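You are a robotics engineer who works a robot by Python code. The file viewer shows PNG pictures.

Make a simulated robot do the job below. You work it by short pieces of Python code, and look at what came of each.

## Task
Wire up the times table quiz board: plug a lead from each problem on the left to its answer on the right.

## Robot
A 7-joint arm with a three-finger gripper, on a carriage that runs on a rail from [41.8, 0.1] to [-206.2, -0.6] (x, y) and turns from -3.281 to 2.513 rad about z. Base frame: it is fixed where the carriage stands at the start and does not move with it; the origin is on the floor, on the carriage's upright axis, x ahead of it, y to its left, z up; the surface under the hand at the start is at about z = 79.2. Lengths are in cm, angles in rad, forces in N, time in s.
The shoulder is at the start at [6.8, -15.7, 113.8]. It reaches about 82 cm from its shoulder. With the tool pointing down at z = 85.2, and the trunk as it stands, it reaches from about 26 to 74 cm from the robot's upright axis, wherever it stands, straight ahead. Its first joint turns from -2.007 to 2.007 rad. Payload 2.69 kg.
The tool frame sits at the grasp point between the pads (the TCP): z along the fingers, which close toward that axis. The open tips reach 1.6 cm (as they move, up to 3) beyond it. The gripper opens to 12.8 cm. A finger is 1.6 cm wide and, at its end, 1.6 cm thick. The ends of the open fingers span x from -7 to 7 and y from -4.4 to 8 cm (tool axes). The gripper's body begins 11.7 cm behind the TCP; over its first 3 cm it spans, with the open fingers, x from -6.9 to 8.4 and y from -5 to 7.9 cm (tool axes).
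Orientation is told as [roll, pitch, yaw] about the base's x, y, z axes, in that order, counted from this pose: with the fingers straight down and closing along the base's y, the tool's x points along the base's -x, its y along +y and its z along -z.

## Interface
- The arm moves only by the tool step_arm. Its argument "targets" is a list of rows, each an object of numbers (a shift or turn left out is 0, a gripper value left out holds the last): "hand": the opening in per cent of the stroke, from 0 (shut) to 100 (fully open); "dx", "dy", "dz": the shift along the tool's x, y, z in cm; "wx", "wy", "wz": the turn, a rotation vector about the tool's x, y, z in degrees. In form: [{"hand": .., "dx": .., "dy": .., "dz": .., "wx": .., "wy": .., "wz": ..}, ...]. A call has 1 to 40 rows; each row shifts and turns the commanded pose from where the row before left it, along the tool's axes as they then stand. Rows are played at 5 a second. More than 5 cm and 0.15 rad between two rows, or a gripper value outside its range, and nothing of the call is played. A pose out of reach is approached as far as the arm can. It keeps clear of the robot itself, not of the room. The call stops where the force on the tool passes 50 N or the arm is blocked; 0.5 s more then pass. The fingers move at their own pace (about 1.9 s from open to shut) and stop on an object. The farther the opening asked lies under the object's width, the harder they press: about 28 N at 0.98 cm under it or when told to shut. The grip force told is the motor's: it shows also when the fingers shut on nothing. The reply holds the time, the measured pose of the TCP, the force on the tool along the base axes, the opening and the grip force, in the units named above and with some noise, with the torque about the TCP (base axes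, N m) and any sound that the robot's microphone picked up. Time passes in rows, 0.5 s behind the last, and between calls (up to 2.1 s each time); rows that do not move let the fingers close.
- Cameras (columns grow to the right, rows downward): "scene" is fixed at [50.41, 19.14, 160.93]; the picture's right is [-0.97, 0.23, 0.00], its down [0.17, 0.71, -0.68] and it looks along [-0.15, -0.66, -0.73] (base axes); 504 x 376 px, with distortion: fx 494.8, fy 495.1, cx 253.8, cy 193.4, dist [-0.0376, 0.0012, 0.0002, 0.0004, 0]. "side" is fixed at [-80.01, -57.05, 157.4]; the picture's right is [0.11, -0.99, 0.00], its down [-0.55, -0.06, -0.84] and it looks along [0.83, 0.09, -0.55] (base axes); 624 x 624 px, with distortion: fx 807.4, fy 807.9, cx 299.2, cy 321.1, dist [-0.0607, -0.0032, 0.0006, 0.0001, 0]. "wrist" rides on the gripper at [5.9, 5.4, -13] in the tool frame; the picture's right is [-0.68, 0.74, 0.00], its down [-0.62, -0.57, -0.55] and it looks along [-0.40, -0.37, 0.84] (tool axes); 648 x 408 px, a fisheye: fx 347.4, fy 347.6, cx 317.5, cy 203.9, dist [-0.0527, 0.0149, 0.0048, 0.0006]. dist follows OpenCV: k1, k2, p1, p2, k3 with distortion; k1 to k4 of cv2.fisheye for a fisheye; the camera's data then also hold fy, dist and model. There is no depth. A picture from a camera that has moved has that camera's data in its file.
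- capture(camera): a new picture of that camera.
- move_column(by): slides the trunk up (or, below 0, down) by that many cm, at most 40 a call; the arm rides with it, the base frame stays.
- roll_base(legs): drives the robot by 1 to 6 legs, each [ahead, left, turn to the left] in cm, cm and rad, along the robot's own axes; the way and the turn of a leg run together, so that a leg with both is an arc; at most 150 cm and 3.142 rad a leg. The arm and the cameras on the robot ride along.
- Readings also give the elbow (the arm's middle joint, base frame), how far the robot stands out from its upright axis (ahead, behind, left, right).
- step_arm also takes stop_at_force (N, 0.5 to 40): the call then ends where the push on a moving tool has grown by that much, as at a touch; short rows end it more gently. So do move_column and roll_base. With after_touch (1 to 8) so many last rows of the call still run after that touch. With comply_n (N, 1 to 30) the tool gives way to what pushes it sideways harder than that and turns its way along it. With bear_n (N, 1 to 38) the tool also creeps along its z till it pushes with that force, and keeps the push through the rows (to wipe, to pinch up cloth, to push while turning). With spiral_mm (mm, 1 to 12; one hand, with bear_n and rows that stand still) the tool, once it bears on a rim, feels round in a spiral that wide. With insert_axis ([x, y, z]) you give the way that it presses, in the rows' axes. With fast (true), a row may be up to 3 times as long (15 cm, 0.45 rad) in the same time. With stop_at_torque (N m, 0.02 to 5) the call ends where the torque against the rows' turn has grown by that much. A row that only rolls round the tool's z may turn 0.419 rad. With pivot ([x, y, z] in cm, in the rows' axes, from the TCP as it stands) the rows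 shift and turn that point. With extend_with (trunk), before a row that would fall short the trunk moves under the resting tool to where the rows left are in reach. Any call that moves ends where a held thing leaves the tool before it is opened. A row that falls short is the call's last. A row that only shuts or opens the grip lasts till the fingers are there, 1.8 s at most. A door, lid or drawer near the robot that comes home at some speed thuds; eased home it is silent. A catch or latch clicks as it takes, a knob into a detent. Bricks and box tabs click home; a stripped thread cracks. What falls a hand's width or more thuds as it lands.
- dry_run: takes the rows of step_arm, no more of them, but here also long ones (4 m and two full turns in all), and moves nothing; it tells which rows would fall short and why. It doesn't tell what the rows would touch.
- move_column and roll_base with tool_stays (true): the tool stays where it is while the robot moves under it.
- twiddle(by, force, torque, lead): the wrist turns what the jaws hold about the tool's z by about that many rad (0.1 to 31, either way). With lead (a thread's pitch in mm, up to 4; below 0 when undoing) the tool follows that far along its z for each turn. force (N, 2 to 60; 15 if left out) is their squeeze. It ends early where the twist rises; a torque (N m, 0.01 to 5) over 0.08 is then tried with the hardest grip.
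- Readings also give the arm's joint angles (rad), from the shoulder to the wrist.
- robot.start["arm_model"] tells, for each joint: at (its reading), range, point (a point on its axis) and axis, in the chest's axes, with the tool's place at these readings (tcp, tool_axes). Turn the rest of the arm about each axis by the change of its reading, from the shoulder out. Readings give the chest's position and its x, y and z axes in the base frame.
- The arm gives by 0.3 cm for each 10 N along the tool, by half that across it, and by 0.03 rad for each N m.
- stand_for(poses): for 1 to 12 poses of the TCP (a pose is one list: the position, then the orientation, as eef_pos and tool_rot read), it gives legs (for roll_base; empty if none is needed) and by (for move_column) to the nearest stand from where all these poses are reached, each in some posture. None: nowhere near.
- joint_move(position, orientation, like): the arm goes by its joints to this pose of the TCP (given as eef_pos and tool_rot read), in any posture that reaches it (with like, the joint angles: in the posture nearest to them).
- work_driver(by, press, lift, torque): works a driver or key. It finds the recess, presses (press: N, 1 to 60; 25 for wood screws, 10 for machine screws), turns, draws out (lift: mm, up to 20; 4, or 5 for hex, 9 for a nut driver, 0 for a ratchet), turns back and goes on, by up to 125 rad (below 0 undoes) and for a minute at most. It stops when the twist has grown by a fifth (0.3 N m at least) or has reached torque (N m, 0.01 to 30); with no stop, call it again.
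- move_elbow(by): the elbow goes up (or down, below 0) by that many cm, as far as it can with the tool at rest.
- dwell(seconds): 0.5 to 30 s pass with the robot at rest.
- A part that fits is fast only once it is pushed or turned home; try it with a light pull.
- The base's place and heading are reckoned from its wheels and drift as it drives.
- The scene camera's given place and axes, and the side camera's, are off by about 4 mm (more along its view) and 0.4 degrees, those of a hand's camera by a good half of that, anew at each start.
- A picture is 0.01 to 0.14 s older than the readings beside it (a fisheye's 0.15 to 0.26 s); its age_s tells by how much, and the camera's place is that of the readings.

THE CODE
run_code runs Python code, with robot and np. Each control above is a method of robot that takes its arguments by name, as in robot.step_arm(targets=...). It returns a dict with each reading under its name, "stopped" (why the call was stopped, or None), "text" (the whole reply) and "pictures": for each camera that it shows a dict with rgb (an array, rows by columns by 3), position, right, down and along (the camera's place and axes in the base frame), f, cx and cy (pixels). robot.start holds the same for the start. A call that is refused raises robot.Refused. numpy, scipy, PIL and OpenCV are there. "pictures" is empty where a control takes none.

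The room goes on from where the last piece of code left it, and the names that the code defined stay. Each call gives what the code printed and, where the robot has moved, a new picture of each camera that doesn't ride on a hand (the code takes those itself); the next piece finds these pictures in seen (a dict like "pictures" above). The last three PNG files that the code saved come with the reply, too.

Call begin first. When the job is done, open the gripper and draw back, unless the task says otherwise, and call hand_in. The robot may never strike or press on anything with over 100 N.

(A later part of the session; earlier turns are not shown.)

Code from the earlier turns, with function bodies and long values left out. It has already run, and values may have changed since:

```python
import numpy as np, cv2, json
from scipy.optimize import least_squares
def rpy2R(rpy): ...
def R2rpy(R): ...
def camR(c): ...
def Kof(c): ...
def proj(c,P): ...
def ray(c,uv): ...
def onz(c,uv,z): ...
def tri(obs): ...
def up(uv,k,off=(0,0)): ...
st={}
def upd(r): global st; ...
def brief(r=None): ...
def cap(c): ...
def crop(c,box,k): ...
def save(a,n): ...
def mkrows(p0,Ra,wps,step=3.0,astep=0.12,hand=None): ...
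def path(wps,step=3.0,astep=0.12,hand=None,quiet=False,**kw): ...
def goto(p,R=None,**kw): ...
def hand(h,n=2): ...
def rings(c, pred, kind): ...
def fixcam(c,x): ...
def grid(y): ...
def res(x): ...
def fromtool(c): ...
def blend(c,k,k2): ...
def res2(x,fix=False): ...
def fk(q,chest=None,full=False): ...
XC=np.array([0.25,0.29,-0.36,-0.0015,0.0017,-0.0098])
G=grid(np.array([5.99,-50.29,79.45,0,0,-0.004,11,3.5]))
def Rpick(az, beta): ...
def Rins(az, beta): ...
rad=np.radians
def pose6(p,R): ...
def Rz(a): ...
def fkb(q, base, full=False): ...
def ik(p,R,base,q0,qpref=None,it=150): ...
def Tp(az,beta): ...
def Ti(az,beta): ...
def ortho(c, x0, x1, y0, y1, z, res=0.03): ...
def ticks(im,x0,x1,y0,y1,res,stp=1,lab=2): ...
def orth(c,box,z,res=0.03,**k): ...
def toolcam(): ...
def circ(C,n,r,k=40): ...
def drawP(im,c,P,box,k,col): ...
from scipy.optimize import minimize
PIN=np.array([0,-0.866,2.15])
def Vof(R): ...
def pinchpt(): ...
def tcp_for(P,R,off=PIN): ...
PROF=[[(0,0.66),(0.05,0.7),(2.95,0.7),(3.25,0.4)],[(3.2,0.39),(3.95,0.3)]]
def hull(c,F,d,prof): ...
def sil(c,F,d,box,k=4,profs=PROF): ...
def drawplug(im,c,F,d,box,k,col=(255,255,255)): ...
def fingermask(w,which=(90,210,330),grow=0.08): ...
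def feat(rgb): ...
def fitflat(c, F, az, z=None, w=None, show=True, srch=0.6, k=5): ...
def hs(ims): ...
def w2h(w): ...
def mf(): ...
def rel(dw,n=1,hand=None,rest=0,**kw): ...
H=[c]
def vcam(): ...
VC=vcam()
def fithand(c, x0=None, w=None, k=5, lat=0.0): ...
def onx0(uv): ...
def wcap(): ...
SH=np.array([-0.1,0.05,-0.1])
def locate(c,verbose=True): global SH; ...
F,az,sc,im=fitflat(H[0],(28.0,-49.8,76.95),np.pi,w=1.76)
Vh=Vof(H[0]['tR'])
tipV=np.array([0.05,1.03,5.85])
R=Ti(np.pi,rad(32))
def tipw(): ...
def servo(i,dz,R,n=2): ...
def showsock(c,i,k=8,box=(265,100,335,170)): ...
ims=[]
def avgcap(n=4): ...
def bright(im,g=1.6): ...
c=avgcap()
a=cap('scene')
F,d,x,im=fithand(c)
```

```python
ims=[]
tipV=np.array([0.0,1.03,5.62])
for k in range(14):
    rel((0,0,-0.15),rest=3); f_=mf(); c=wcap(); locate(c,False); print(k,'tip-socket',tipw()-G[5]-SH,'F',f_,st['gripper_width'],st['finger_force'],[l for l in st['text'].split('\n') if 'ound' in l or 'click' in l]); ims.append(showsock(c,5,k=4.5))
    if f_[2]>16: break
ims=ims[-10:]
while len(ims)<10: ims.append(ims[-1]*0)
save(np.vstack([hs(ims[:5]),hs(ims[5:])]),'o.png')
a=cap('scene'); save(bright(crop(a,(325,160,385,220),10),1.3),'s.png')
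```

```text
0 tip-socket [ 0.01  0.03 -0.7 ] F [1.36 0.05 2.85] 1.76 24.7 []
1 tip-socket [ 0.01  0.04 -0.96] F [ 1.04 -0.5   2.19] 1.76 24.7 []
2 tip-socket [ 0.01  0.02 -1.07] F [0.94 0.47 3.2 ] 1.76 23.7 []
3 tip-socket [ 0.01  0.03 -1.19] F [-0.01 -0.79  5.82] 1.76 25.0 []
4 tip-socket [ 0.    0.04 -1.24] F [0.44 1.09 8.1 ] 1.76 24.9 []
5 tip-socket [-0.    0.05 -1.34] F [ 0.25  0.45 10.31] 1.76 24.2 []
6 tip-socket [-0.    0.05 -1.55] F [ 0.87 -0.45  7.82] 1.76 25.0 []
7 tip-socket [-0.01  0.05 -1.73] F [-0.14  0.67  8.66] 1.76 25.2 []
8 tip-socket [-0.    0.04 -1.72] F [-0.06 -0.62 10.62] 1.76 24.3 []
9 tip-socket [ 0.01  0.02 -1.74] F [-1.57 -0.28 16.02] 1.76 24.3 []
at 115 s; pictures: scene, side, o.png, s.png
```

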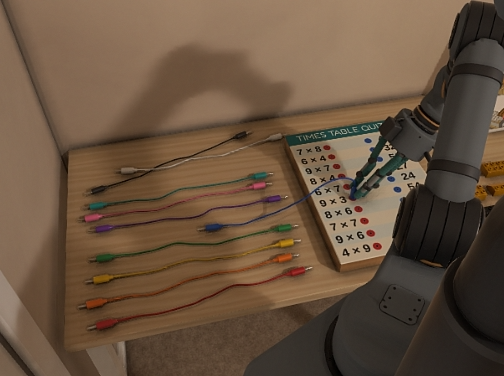

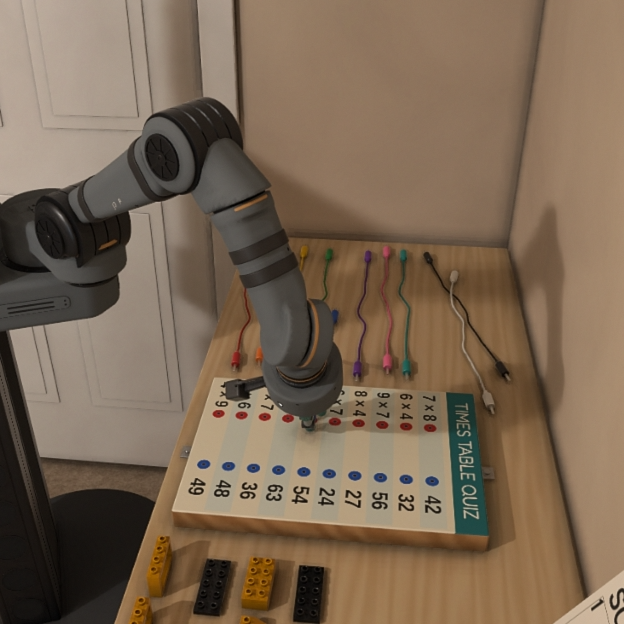

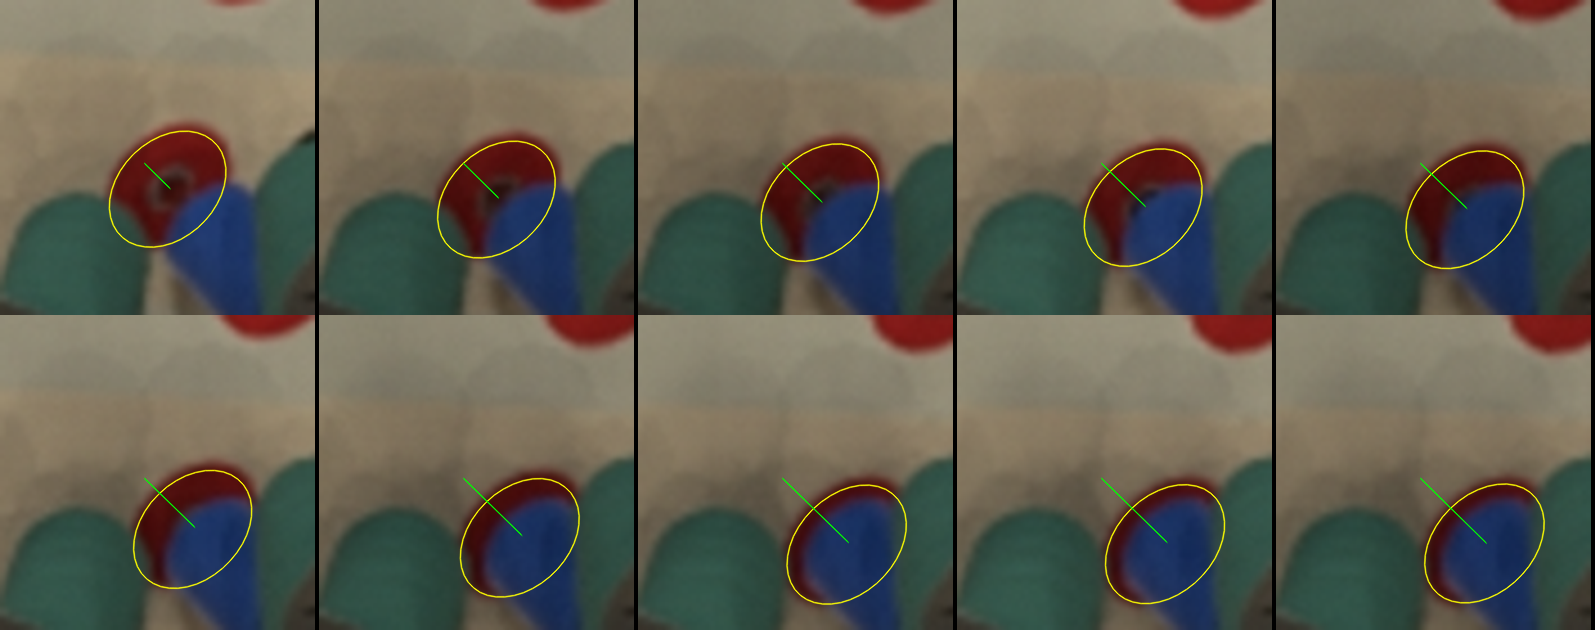

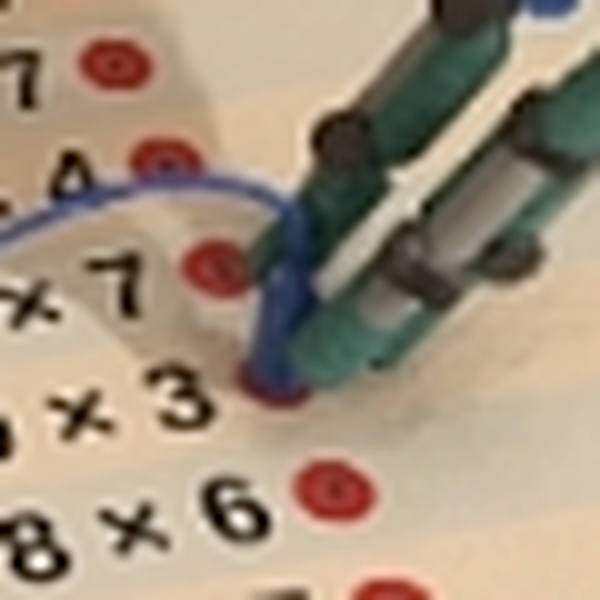

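```python
print(st['text'])
rel((0,0,0.3),rest=3); print(mf(),tipw()-G[5]-SH)
hand(w2h(2.5),3); print(mf())
rel((0,0,0.4),rest=2); print(mf(),tipw()-G[5]-SH)
hand(0,4); c=wcap(); locate(c,False); print(mf(),st['gripper_width'],tipw()-G[5]-SH); ims=[showsock(c,5,k=5)]
for k in range(6):
    rel((0,0,-0.12),rest=3); f_=mf(); c=wcap(); locate(c,False); print(k,'tip-socket',tipw()-G[5]-SH,'F',f_,st['gripper_width'])
    if f_[2]>15: break
ims.append(showsock(c,5,k=5))
F,d,x,im=fithand(c); print(F,x[:2],np.degrees(x[2]),'face-socket',st['p']+Vof(st['R'])@F-G[5]-SH); ims.append(im)
for k in range(8):
    rel((0,0,0.1),rest=3); f_=mf(); c=wcap(); locate(c,False); print(k,'tip-socket',tipw()-G[5]-SH,'F',f_,st['gripper_width'])
    if f_[2]<-1.5: break
ims.append(showsock(c,5,k=5))
save(hs(ims),'o.png')
```

```text
time: 114.8
eef_pos: [9.2, -48.46, 82.94]
tool_rot: [0.299, -0.484, -0.605]
wrist_force: [-1.0, 0.5, 17.5]
mean force: [-1.57, -0.28, 16.02]
moment: [-0.05, -0.28, 0.0]
gripper_width: 1.76
finger_force: 24.3
joint angles: [1.183, -0.211, 0.826, 1.787, 0.284, 1.11, -2.377]
elbow: [2.47, -35.93, 124.59]
joints allow a turn about the tool's z of: [5.411, -0.698]
trunk travel left (down, up): [-69.7, 29.3]
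robot x, y, heading: [24.53, 0.21, -1.187]
stands out: [43.6, 105.4, 40.2, 237.9]
chest position: [24.51, 0.24, 108.0]
chest axes: [[0.3766, -0.9264, 0.001], [0.9264, 0.3766, -0.0006], [0.0002, 0.0012, 1.0]]
[-1.25  1.19  7.85] [ 0.01  0.04 -1.74]
[-0.17  0.28  0.93]
[ 0.62 -0.52  0.61] [-0.01 -0.01 -1.65]
[0.43 0.02 0.45] 1.8 [ 0.    0.04 -1.53]
0 tip-socket [ 0.    0.04 -1.54] F [ 1.73 -0.72  2.93] 1.8
1 tip-socket [-0.    0.04 -1.54] F [0.89 1.12 5.71] 1.8
2 tip-socket [ 0.    0.05 -1.51] F [ 1.65 -0.28 10.38] 1.8
3 tip-socket [ 0.    0.06 -1.51] F [ 0.15  0.17 13.06] 1.8
4 tip-socket [-0.    0.07 -1.5 ] F [ 0.71  1.74 15.76] 1.8
[0.   0.14 4.19] [ 2.25 -0.32] 34.508367949581846 face-socket [-0.02  0.07  0.18]
0 tip-socket [-0.    0.06 -1.55] F [ 0.76  1.46 13.2 ] 1.8
1 tip-socket [-0.    0.06 -1.53] F [-0.32  2.12 10.79] 1.8
2 tip-socket [-0.    0.06 -1.53] F [0.39 1.56 7.73] 1.8
3 tip-socket [-0.    0.06 -1.54] F [1.06 1.99 5.08] 1.8
4 tip-socket [-0.01  0.06 -1.55] F [ 0.28 -0.01  2.75] 1.8
5 tip-socket [-0.01  0.05 -1.56] F [ 0.62 -0.05  0.36] 1.8
6 tip-socket [-0.01  0.07 -1.53] F [-1.71  0.62  0.07] 1.8
7 tip-socket [-0.    0.04 -1.55] F [-2.41  0.84 -2.51] 1.8
at 131 s; pictures: scene, side, o.png
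```

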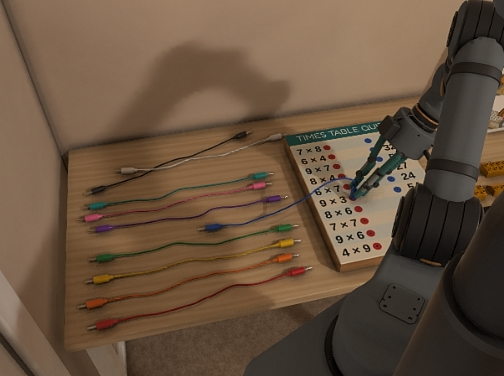

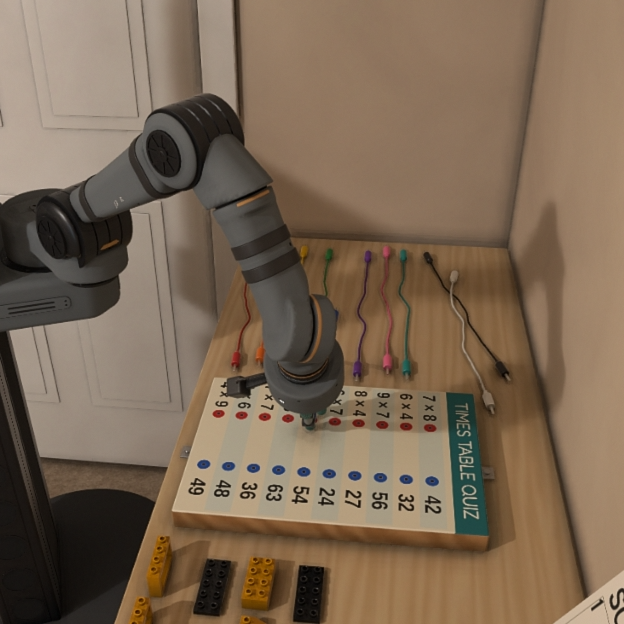

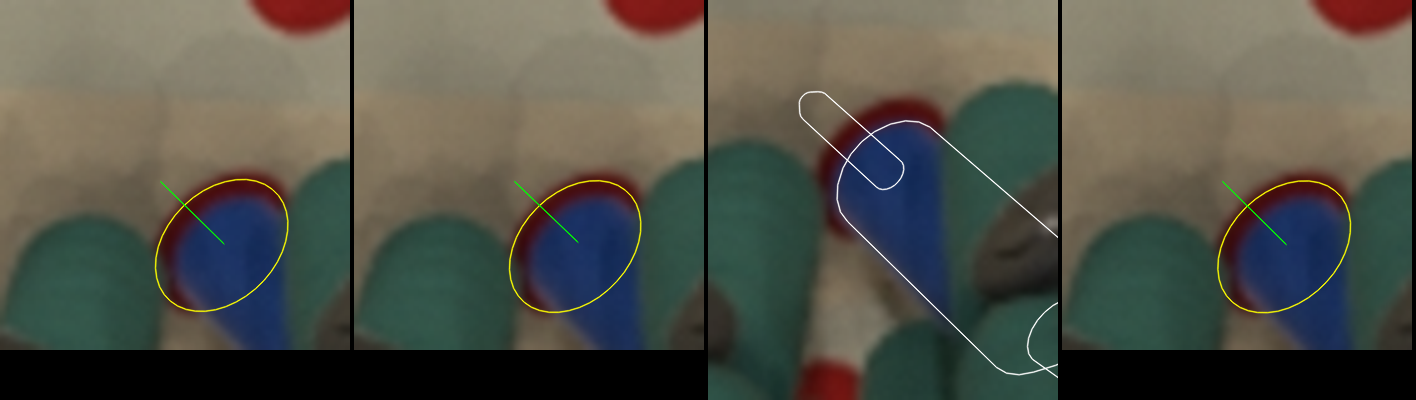

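```python
hand(w2h(2.6),3)
z=Vof(st['R'])[:,2]
rel(-z*4,n=4); rel((0,0,6),n=3); brief()
R=Ti(rad(135),0); goto((18,-55,97),R,hand=60); upd(robot.dwell(seconds=1))
c=wcap(); locate(c); save(crop(c,(0,0,648,408),2),'w.png')
```

```text
t 134.2 p [7.05, -48.6, 92.85] rot [0.297, -0.477, -0.6] F [-0.5, 0.6, 0.7] M [0.04, 0.01, 0.03] w 2.66 ff 0.0 stop None ["joints allow a turn about the tool's z of: [5.585, -0.698]"]
t 136.2 p [18.14, -54.97, 96.91] rot [-0.003, 0.005, -1.311] F [-1.1, 0.2, -1.3] M [0.02, 0.0, 0.0] w 7.68 ff 0.0 stop None ["joints allow a turn about the tool's z of: [4.014, -2.443]"]
   err 0.17 cm 0.006 rad q [0.641, -0.126, 0.34, 1.773, -0.339, 1.211, -0.721]
rings [0, 1, 2, 3, 4, 6, 10, 14, 15, 16, 17, 18, 19] shift [-0.08  0.17 -0.04] rms 0.13
at 137 s; pictures: scene, side, w.png
```

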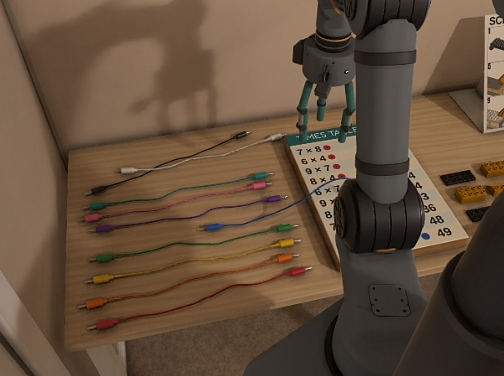

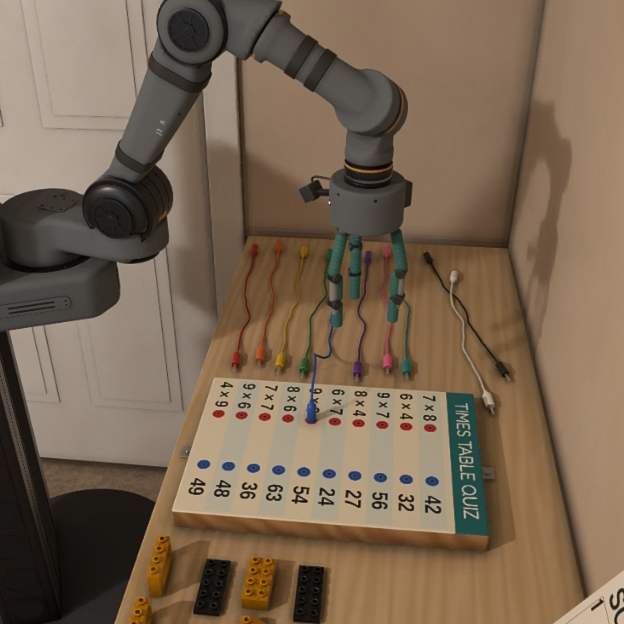

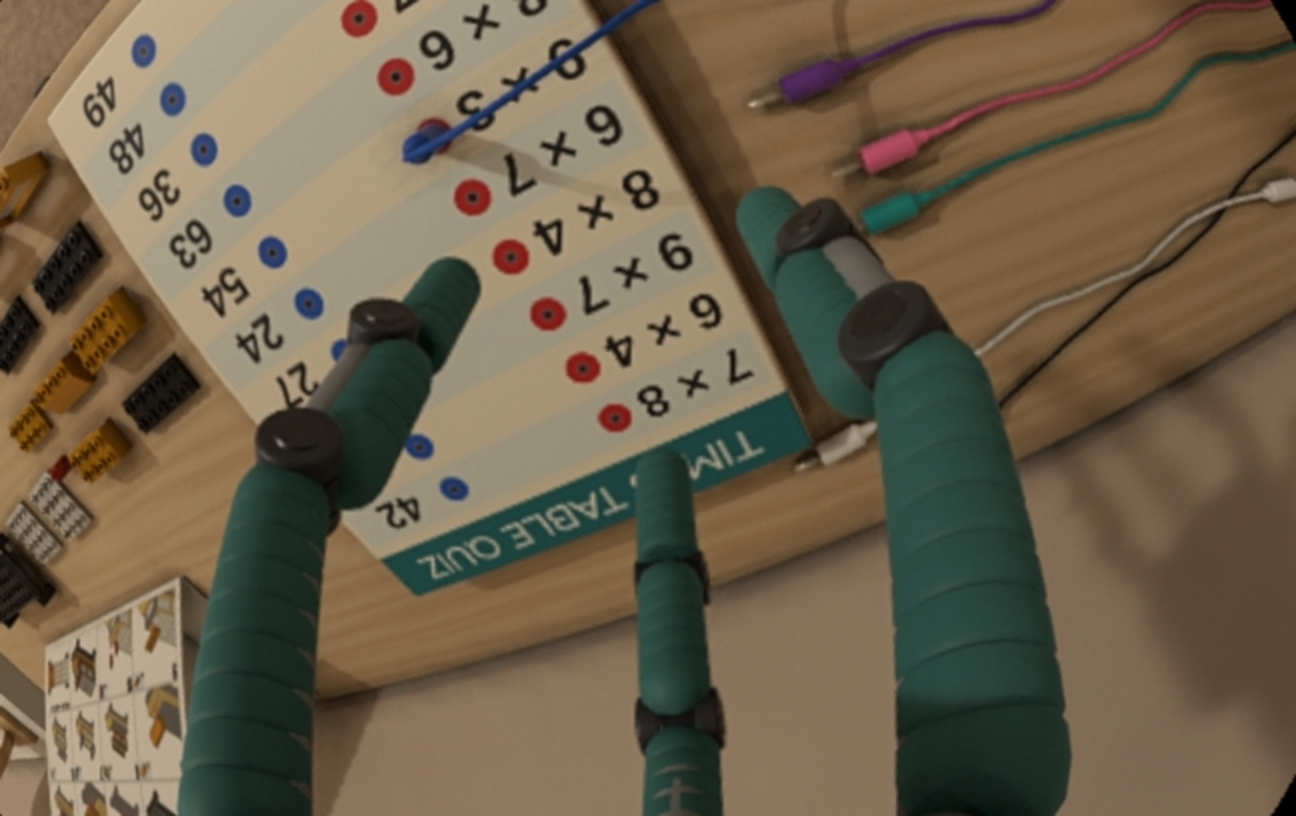

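```python
ZP=76.95; BETA=rad(32); SPIN=2.45
def dirv(az): return np.array([np.cos(az),np.sin(az),0.])
def settle(): rel((0,0,0),rest=1)
def gop(P,R,off=PIN,tol=0.12,n=2,**kw):
    for k in range(n):
        r=goto(tcp_for(P,R,off),R,quiet=True,**kw)
        if r['stopped']: return False
        if np.linalg.norm(st['p']+Vof(st['R'])@off-P)<tol: break
    return np.linalg.norm(st['p']+Vof(st['R'])@off-P)<0.6
def look(F,az,beta=rad(45),srch=0.9,z=None):
    # view pose behind the plug; returns the fitted front face and azimuth
    z=ZP if z is None else z
    d=dirv(az); n=np.array([d[1],-d[0],0]); R=Tp(az,beta)
    goto(np.array([F[0],F[1],z+6.0])-d*5.5+n*1.5,R,hand=55,quiet=True); settle(); c=wcap()
    F2,az2,sc,im=fitflat(c,(F[0],F[1],z),az,srch=srch,k=3); print('look',F2,'az %.1f sc %.2f'%(np.degrees(az2),sc))
    return F2,az2,im,c
def pick(F,az,beta=None,wopen=3.0,refit=True):
    global HB
    beta=BETA if beta is None else beta; HB=beta
    R=Tp(az,beta); d=dirv(az); P=np.array(F)-d*SPIN; ims=[]
    hand(w2h(wopen),2)
    if not gop(P+[0,0,2.4],R,n=1): print('no reach'); return None,ims
    gop(P+[0,0,0.75],R,step=0.6,stop_at_force=6); settle(); c=wcap()
    if refit:
        F2,az2,sc,im=fitflat(c,F,az,srch=0.3,k=3); ims.append(im); e=F2-F; print('refit',e,'%.1f'%np.degrees(az2-az),'along %.2f'%(e@d))
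        if np.linalg.norm(e)<0.7: P=P+d*np.clip(e@d,-.35,.35)*0.7+0.7*(e-d*(e@d))
    gop(P+[0,0,0.5],R,n=1)
    hand(w2h(2.35),3); f0=mf()
    for i in range(10):
        rel((0,0,-0.1),rest=3)
        if mf()[2]>3.0: break
    print('touch',pinchpt(),mf())
    if abs(pinchpt()[2]-F[2]-0.2)>0.35: print('odd touch height'); ims.append(crop(wcap(),(240,90,400,250),2.5)); return None,ims
    hand(0,4); print('w',st['gripper_width'],st['finger_force'],mf())
    rel((0,0,1.5),n=3,rest=1); c=avgcap(2); Fv,dv,x,im=fithand(c); ims.append(im)
    print('held w %.2f s %.2f off %.2f ang %.1f'%(st['gripper_width'],x[0],x[1],np.degrees(x[2])))
    return (Fv,dv,x),ims
def fithand(c,x0=None,w=None,k=5,lat=0.0,wa=0.6):
    box=(270,108,345,190); f=feat(c['rgb'])[box[1]:box[3],box[0]:box[2]]
    ok=~fingermask(st['gripper_width'] if w is None else w,which=(90,330),grow=0.1)[box[1]:box[3],box[0]:box[2]]
    def un(x):
        d=np.array([0,np.sin(x[2]),np.cos(x[2])]); n=np.array([0,np.cos(x[2]),-np.sin(x[2])]); return PIN+d*x[0]+n*x[1]+np.array([lat,0,0]),d
    prof=[[(s,r+0.015) for s,r in PROF[0]]]
    def cost(x):
        m=sil(VC,*un(x),box,3,prof); ring=cv2.dilate(m,np.ones((5,5)))-m; inner=m-cv2.erode(m,np.ones((7,7))); a=m*ok; b_=ring*ok; i_=inner*ok
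        if a.sum()<20 or b_.sum()<20: return 0
        core=cv2.erode(m,np.ones((5,5)))*ok+1e-6; ma=(f*core[...,None]).sum((0,1))/core.sum(); da=np.linalg.norm(f-ma,axis=2); da=np.minimum(da,np.percentile(da[b_>0.5],40))
        sc=np.percentile(da[b_>0.5],90)+0.05
        return -((da*b_).sum()/b_.sum()-(da*i_).sum()/i_.sum())+0.1*(x[1]+0.25)**2+wa*(x[2]-HB)**2
    best=None
    for s0 in ((1.9,2.35,2.8) if x0 is None else (0,)):
        x=np.array([s0,-0.25,HB]) if x0 is None else np.array(x0)
        s_=minimize(cost,x,method='Nelder-Mead',options=dict(initial_simplex=np.vstack([x,x+np.diag([.2,.1,.1])]),xatol=0.003,fatol=1e-5))
        if best is None or s_.fun<best.fun: best=s_
    F,d=un(best.x); im=crop(c,box,k); drawplug(im,VC,F,d,box,k)
    return F,d,best.x,im
HB=BETA
for c in H:
    F,d,x,im=fithand(c,w=1.76); print(x[:2],np.degrees(x[2]),'tip',F+1.8*d)
goto((27,-54,91),Ti(np.pi,0),quiet=True)
F,az,im,c=look((26.7,-54.5),np.pi); ims=[im]
held,i2=pick(F,az); save(hs(ims+i2),'o.png')
```

```text
[ 2.09 -0.3 ] 33.69108416139042 tip [0.   1.05 5.55]
[ 2.13 -0.29] 33.59545298308739 tip [0.   1.07 5.58]
[ 2.08 -0.32] 32.62310925914718 tip [0.   0.95 5.59]
[ 2.1  -0.34] 33.0282362327385 tip [0.   0.98 5.6 ]
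look [ 26.94 -54.44  76.95] az 178.7 sc 0.70
refit [0.15 0.01 0.  ] 1.5 along -0.15
touch [ 29.51 -54.38  77.19] [-1.57  0.98  5.93]
w 1.76 27.5 [-0.28  0.6   3.06]
held w 1.76 s 2.45 off -0.24 ang 34.2
at 153 s; pictures: scene, side, o.png
```

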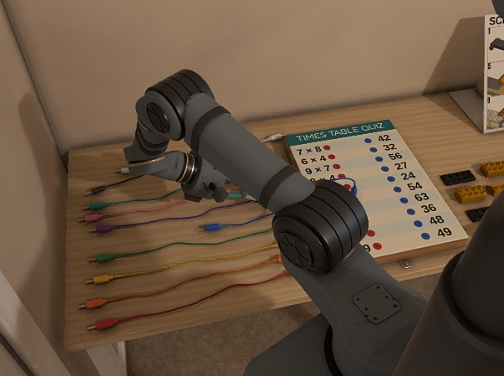

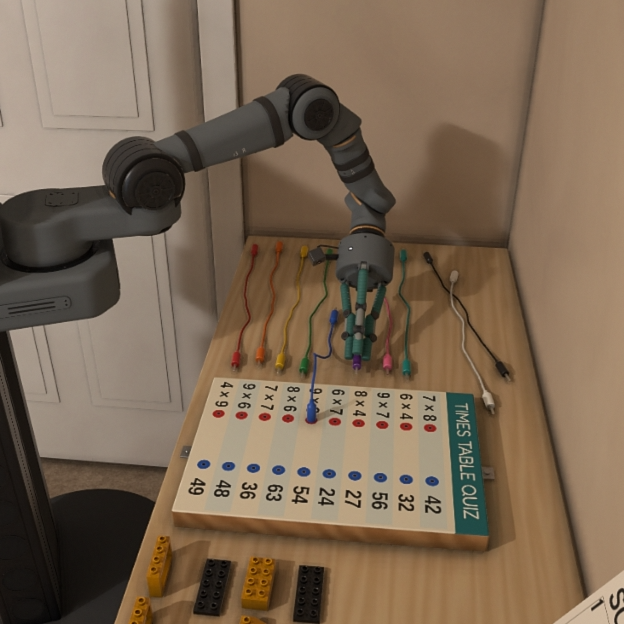

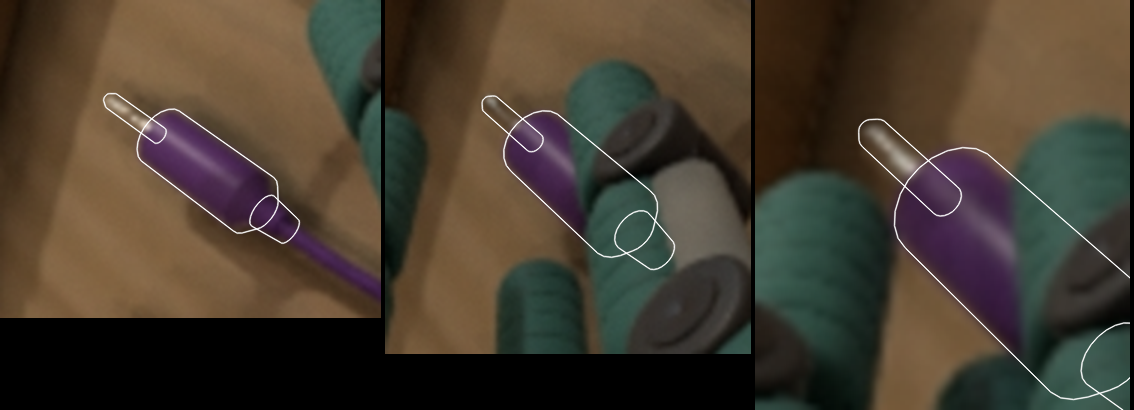

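```python
def refit_held(k=5):
    global held,tipV
    c=avgcap(2); Fv,dv,x,im=fithand(c,k=k); print('held w %.2f s %.2f off %.2f ang %.1f'%(st['gripper_width'],x[0],x[1],np.degrees(x[2])),'tip',Fv+1.8*dv)
    return (Fv,dv,x),im,c
def align(i,R,dz=0.45,tol=0.07):
    for k in range(6):
        if k==0: goto(tcp_for(G[i]+SH+[0,0,dz+0.35],R,tipV),R,quiet=True,step=0.7,stop_at_force=5)
        else:
            e=G[i]+SH+[0,0,dz]-tipw(); rel(e*np.array([0.85,0.85,0.8]),rest=1)
        settle(); c=wcap(); locate(c,False); e=tipw()-G[i]-SH
        if k>0 and np.hypot(e[0],e[1])<tol and e[2]<dz+0.2: break
    print('aligned',k,e); return c
def push(i,fmax=16):
    log=[];ims=[]; ok=False
    for k in range(26):
        e=tipw()-G[i]-SH; dep=-e[2]
        corr=np.clip(-e[:2]*0.5,-0.05,0.05) if dep<0.1 else np.zeros(2)
        rel((corr[0],corr[1],-0.17 if (dep<0.4 or dep>1.5) else -0.22),rest=2); f_=mf(); c=wcap(); locate(c,False); e=tipw()-G[i]-SH; dep=-e[2]
        log.append('%.2f:%.0f'%(dep,f_[2]))
        if dep>0.05 and len(ims)==0: ims.append(bright(showsock(c,i,k=5),1.3)); print('entry',e)
        if dep<0.45 and f_[2]>3.5: print('rim contact',e,f_); break
        if f_[2]>fmax:
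            ok=dep>1.55; break
    print(' '.join(log),'| end',e,f_,'w',st['gripper_width']); ims.append(bright(showsock(c,i,k=5),1.3))
    return ok,ims
def pulltest(i):
    for k in range(8):
        rel((0,0,0.25 if mf()[2]>6 else 0.12),rest=3)
        if mf()[2]<-1.5: break
    c=wcap(); locate(c,False); e=tipw()-G[i]-SH; f_=mf(); print('pull',f_,'depth %.2f'%-e[2])
    ok=f_[2]<-1.5 and -e[2]>1.5
    rel((0,0,-0.25),rest=2)
    return ok
def release(back=4.0,up_=4.0,w=2.55):
    hand(w2h(w),3); z=Vof(st['R'])[:,2]
    rel(-z*back,n=4,stop_at_force=8)
    if st['stopped']: brief(); return
    rel((0,0,up_),n=2)
def settip(h,tw=0.5):
    global tipV
    tipV=h[0]+1.8*h[1]; return HB+tw*(h[2][2]-HB)
def carryL(i,haz):
    P=pinchpt(); S=G[i]+SH; Ra=st['R']; b_=settip(held); R=Ti(haz,b_)
    Vv=Vof(Ra); az0=np.arctan2(Vv[1,2],Vv[0,2])%(2*np.pi); Rm=Ti((az0+haz)/2,0)
    path([(tcp_for([P[0],P[1],83.5],Ra),Ra),(tcp_for([20,0.35*P[1]+0.65*S[1],86.5],Rm),Rm),(tcp_for(S+[1.0,0,2.3],R,tipV),R)],step=2,astep=0.1,quiet=True); settle()
    return R
def finish(i,R):
    c=align(i,R); ims=[bright(showsock(c,i,k=5),1.3)]
    ok,i2=push(i); ims+=i2
    if ok:
        ok=pulltest(i)
        if ok: release()
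    print('OK' if ok else 'NOT DONE'); return ok,ims
R=carryL(4,rad(140)); h2,im,c=refit_held(4); locate(c)
if np.linalg.norm(h2[0]+1.8*h2[1]-tipV)<0.2:
    tipV=(tipV+h2[0]+1.8*h2[1])/2
    ok,ims=finish(4,R); save(hs([im]+ims),'o.png')
else: save(im,'o.png')
```

```text
held w 1.76 s 2.48 off -0.30 ang 34.0 tip [0.   1.28 5.87]
rings [4, 13, 14, 15, 16] shift [-0.06  0.08 -0.18] rms 0.22
aligned 1 [-0.03 -0.01  0.62]
rim contact [-0.01 -0.08  0.23] [-0.21 -2.35  4.5 ]
-0.49:-0 -0.34:-0 -0.23:3 -0.23:4 | end [-0.01 -0.08  0.23] [-0.21 -2.35  4.5 ] w 1.76
NOT DONE
at 164 s; pictures: scene, side, o.png
```

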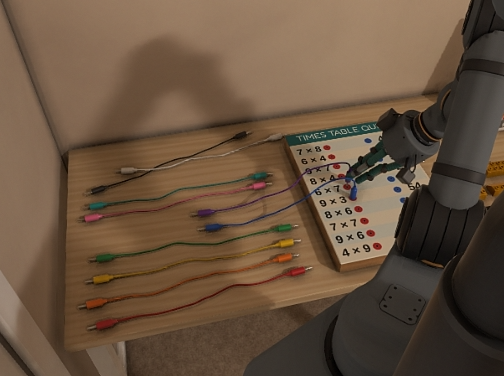

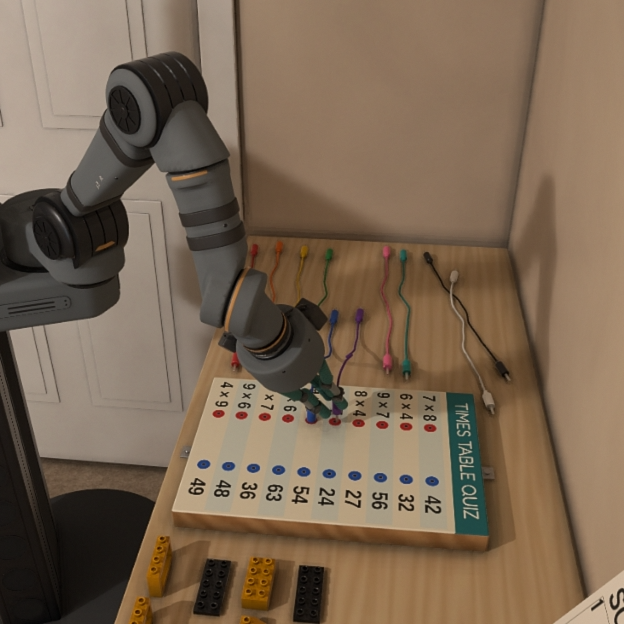

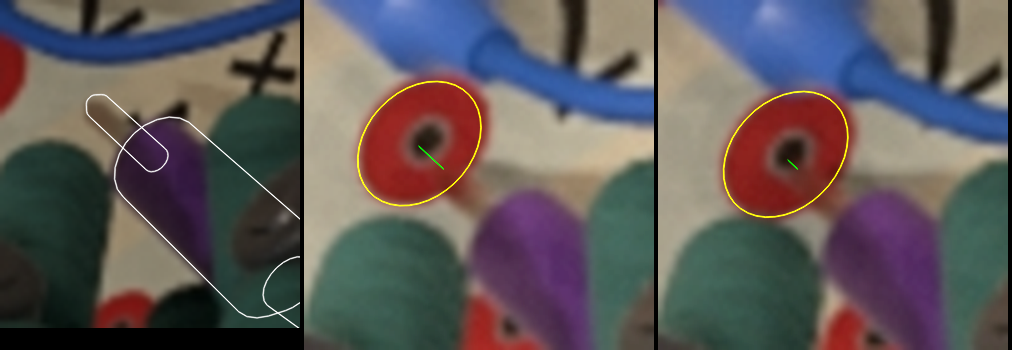

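```python
def retouch(i):
    global tipV
    e=tipw()-G[i]-SH; v=tipV-VC['position']; vw=Vof(st['R'])@v
    tipV=tipV+v*((e[2]+0.02)/-vw[2]); print('tipV ->',tipV,'offset',tipw()-G[i]-SH)
def align2(i,dz=0.22,tol=0.05):
    rel((0,0,0.4),rest=2)
    for k in range(6):
        c=wcap(); locate(c,False); e=tipw()-G[i]-SH
        if np.hypot(e[0],e[1])<tol and e[2]>0.05: break
        rel(np.array([-e[0]*.85,-e[1]*.85,max(0,0.6*(dz-e[2]))]),rest=2)
    print('aligned',k,e); return c
def finish(i,R,first=True,rel_=True):
    ims=[]
    for t in range(3):
        if t==0 and first: c=align(i,R)
        else: retouch(i); c=align2(i)
        ok,i2=push(i); ims+=i2[-2:]
        if ok or tipw()[2]-G[i][2]-SH[2]<-0.45 or tipw()[2]-G[i][2]-SH[2]>0.5: break
    if ok:
        ok=pulltest(i)
        if ok and rel_: release()
    print('OK' if ok else 'NOT DONE'); return ok,ims
ok,ims=finish(4,R,first=False); save(hs(ims[-4:]),'o.png')
```

```text
tipV -> [0.13 1.29 6.15] offset [ 0.05 -0.3  -0.02]
aligned 3 [ 0.01 -0.01  0.21]
entry [ 0.03  0.1  -0.1 ]
-0.05:-0 0.10:1 0.11:2 0.39:1 0.53:2 0.64:4 0.95:3 1.11:5 1.14:10 1.22:12 1.36:16 1.38:18 | end [ 0.02  0.08 -1.38] [ 1.69 -1.96 17.58] w 1.76
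NOT DONE
at 175 s; pictures: scene, side, o.png
```

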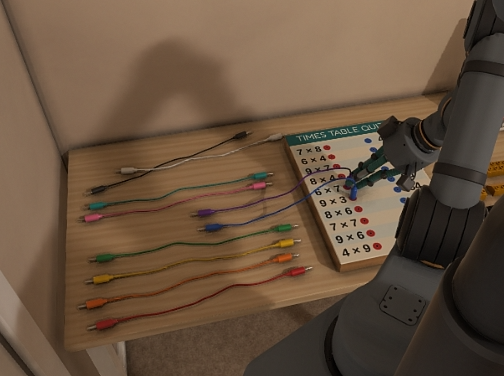

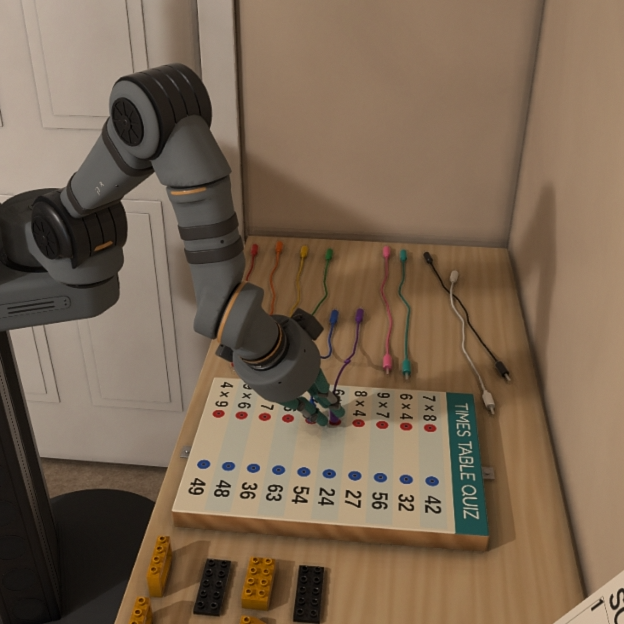

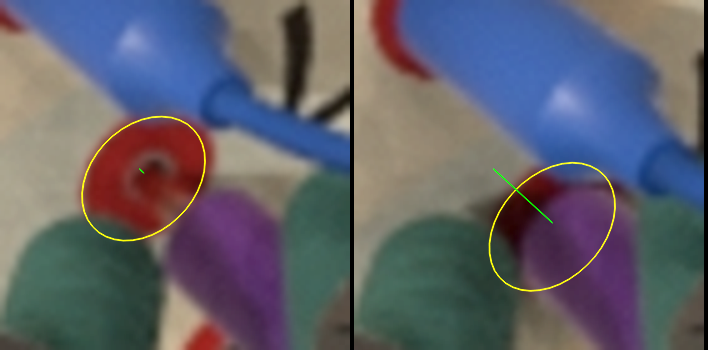

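```python
print(st['moment'],mf())
def avg(camn,n=4):
    cs=[cap(camn) for i in range(n)]; c=dict(cs[-1]); c['rgb']=np.mean([x['rgb'].astype(float) for x in cs],0).astype(np.uint8); return c
c=avgcap(3); a=avg('scene'); d_=avg('side')
save(hs([bright(crop(c,(240,70,420,250),3.2),1.3),bright(crop(a,(325,150,390,215),8),1.3),bright(crop(d_,(290,370,355,435),8),1.3)]),'o.png')
```

```text
[-0.29, -0.35, 0.01] [ 1.69 -1.96 17.58]
at 175 s; pictures: o.png
```

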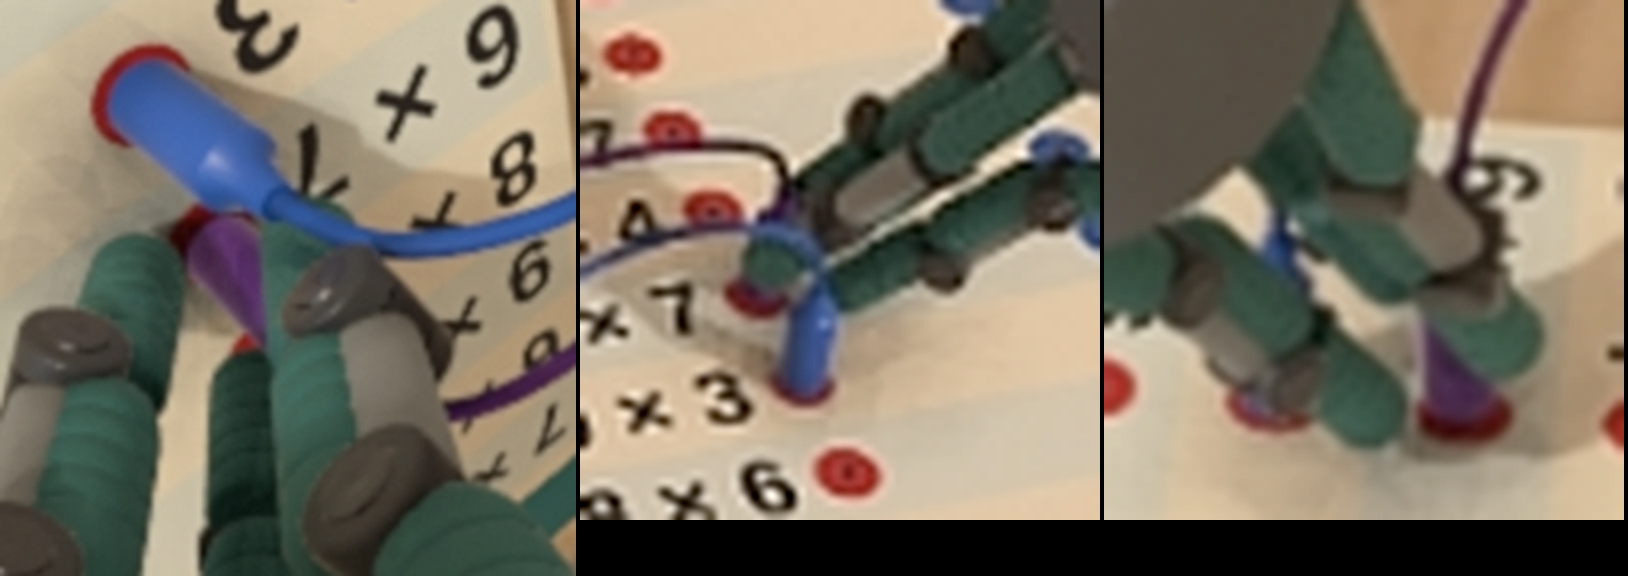

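```python
for k in range(6):
    f_=mf(); rel((np.clip(f_[0]*0.02,-.06,.06),np.clip(f_[1]*0.02,-.06,.06),-0.1),rest=3); f_=mf(); c=wcap(); locate(c,False); print(tipw()-G[4]-SH,f_,st['gripper_width'],st['moment'])
    if f_[2]>24: break
h2,im,c=refit_held(5); d_=avg('side')
save(hs([im,bright(showsock(c,4,k=6),1.6),bright(crop(d_,(310,395,355,435),10),1.3)]),'o.png')
```

```text
[-0.01  0.01 -1.81] [ 2.05 -1.24 13.3 ] 1.76 [-0.14, -0.27, 0.01]
[ 0.03  0.03 -1.73] [ 2.08 -0.73 16.08] 1.76 [-0.16, -0.29, 0.05]
[ 0.04 -0.   -1.79] [ 0.91 -0.73 18.77] 1.76 [-0.2, -0.26, 0.01]
[ 0.05 -0.04 -1.8 ] [ 0.46 -0.35 20.83] 1.76 [-0.25, -0.36, 0.02]
[ 0.08 -0.06 -1.8 ] [ 1.   -0.36 23.48] 1.76 [-0.28, -0.36, 0.04]
[ 0.09 -0.09 -1.8 ] [ 0.13 -1.97 25.7 ] 1.76 [-0.38, -0.4, -0.01]
held w 1.76 s 2.56 off -0.30 ang 33.9 tip [0.   1.32 5.94]
at 180 s; pictures: scene, side, o.png
```

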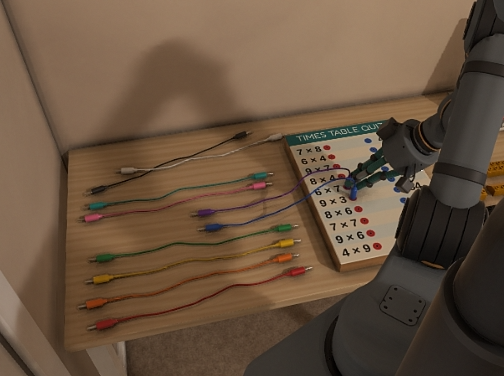

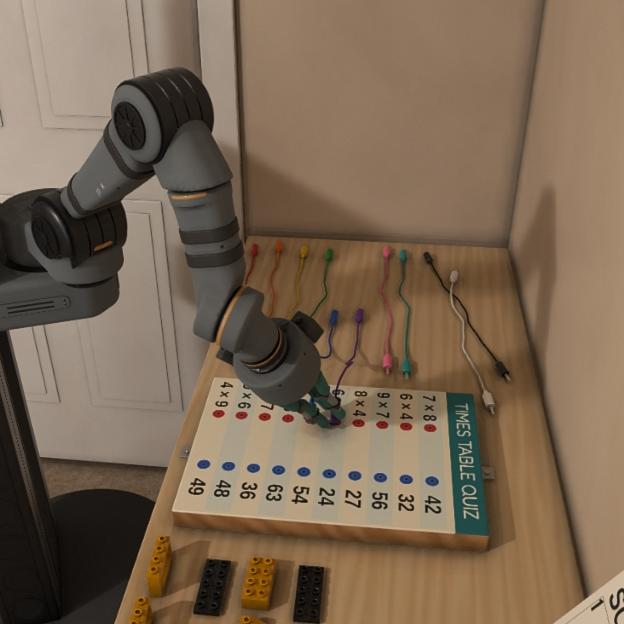

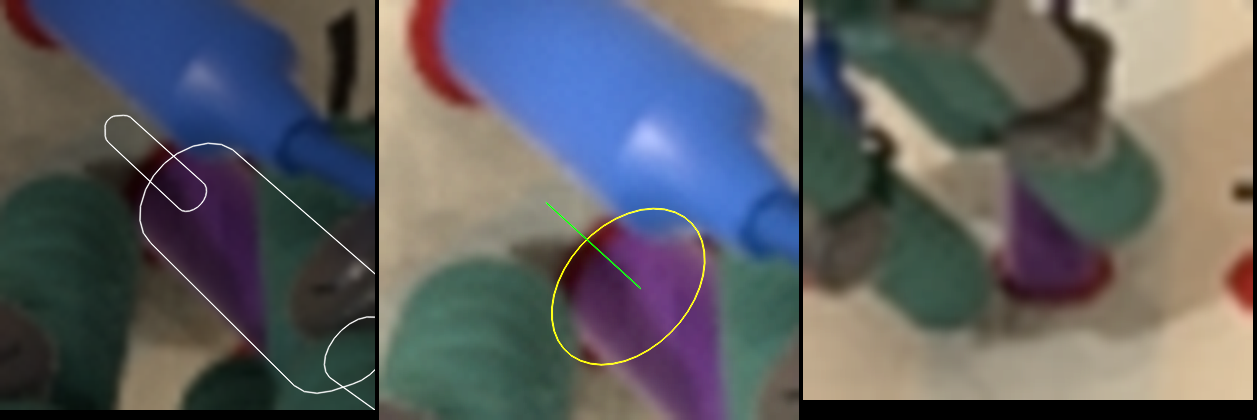

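```python
def push(i,fmax=26):
    log=[];ims=[]; ok=False; f_=np.zeros(3); hard=0; last=-9
    for k in range(32):
        e=tipw()-G[i]-SH; dep=-e[2]
        corr=np.clip(-e[:2]*0.5,-0.05,0.05) if dep<0.1 else (np.clip(f_[:2]*0.015,-.04,.04) if dep>0.4 else np.zeros(2))
        rel((corr[0],corr[1],-0.16 if (dep<0.4 or dep>1.5) else -0.22),rest=2); f_=mf(); c=wcap(); locate(c,False); e=tipw()-G[i]-SH; dep=-e[2]
        log.append('%.2f:%.0f'%(dep,f_[2]))
        if dep>0.05 and len(ims)==0: ims.append(bright(showsock(c,i,k=5),1.3)); print('entry',e)
        if dep<0.45 and f_[2]>3.5: print('rim contact',e,f_); break
        if dep<0.9 and f_[2]>10: print('early jam',e,f_); break
        if dep>1.62 and f_[2]>19: ok=True; break
        if f_[2]>fmax: break
    print(' '.join(log),'| end',e,f_,'w',st['gripper_width']); ims.append(bright(showsock(c,i,k=5),1.3))
    return ok,ims
def pulltest(i):
    for k in range(14):
        rel((0,0,0.3 if mf()[2]>9 else 0.12),rest=3)
        if mf()[2]<-1.5: break
    c=wcap(); locate(c,False); e=tipw()-G[i]-SH; f_=mf(); print('pull',f_,'depth %.2f'%-e[2])
    ok=f_[2]<-1.5 and -e[2]>1.5
    rel((0,0,-0.2),rest=2)
    return ok
LAT=0.07
def doL(i,F,az,haz,srch=0.9):
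    global held,tipV,R
    F,az,im,c=look(F,az,srch=srch); ims=[im]
    held,i2=pick(F,az); ims+=i2
    if held is None or not(1.65<st['gripper_width']<1.9) or not(2.1<held[2][0]<2.85): print('BAD PICK'); save(hs(ims),'o.png'); return False
    R=carryL(i,haz); h2,im,c=refit_held(4); locate(c); t2=h2[0]+1.8*h2[1]
    if np.linalg.norm(t2-tipV)>0.25: print('tip estimates differ'); save(hs(ims+[im]),'o.png'); return False
    tipV=(tipV+t2)/2; v=tipV-VC['position']; tipV=tipV+v*LAT/v[0]
    ok,i3=finish(i,R); a=hs(ims); b_=hs([im]+i3[-3:]); W=max(a.shape[1],b_.shape[1])
    save(np.vstack([np.pad(x,((0,0),(0,W-x.shape[1]),(0,0))) for x in (a,b_)]),'o.png'); return ok
if pulltest(4):
    release(); goto((25,-57,91),Ti(np.pi,0),quiet=True)
    doL(3,(29.2,-59.4),np.pi,rad(160))
```

```text
pull [-0.86 -2.32 -5.1 ] depth 1.77
look [ 29.17 -59.42  76.95] az 180.4 sc 0.57
refit [0.26 0.   0.  ] 0.5 along -0.26
touch [ 31.86 -59.41  77.19] [-0.58  0.08  5.83]
w 1.79 27.8 [0.34 0.76 3.62]
held w 1.79 s 2.49 off -0.18 ang 34.0
held w 1.79 s 2.49 off -0.18 ang 34.0 tip [0.   1.39 5.8 ]
rings [3, 11, 12, 13, 14, 15] shift [-0.11  0.12 -0.18] rms 0.37
aligned 1 [ 0.01 -0.02  0.48]
rim contact [ 0.01  0.04 -0.02] [0.01 2.36 6.67]
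-0.36:-1 -0.12:-0 -0.04:0 -0.02:2 0.02:7 | end [ 0.01  0.04 -0.02] [0.01 2.36 6.67] w 1.79
tipV -> [0.07 1.38 5.99] offset [ 0.01  0.04 -0.02]
aligned 2 [0.   0.01 0.19]
rim contact [-0.01 -0.   -0.02] [0.03 1.43 5.18]
-0.18:-0 -0.03:2 0.02:5 | end [-0.01 -0.   -0.02] [0.03 1.43 5.18] w 1.79
tipV -> [0.07 1.38 5.99] offset [-0.01 -0.   -0.02]
aligned 0 [-0.04  0.02  0.24]
rim contact [-0.02  0.    0.04] [-0.49  0.75  3.81]
-0.11:2 -0.04:4 | end [-0.02  0.    0.04] [-0.49  0.75  3.81] w 1.79
NOT DONE
at 226 s; pictures: scene, side, o.png
```

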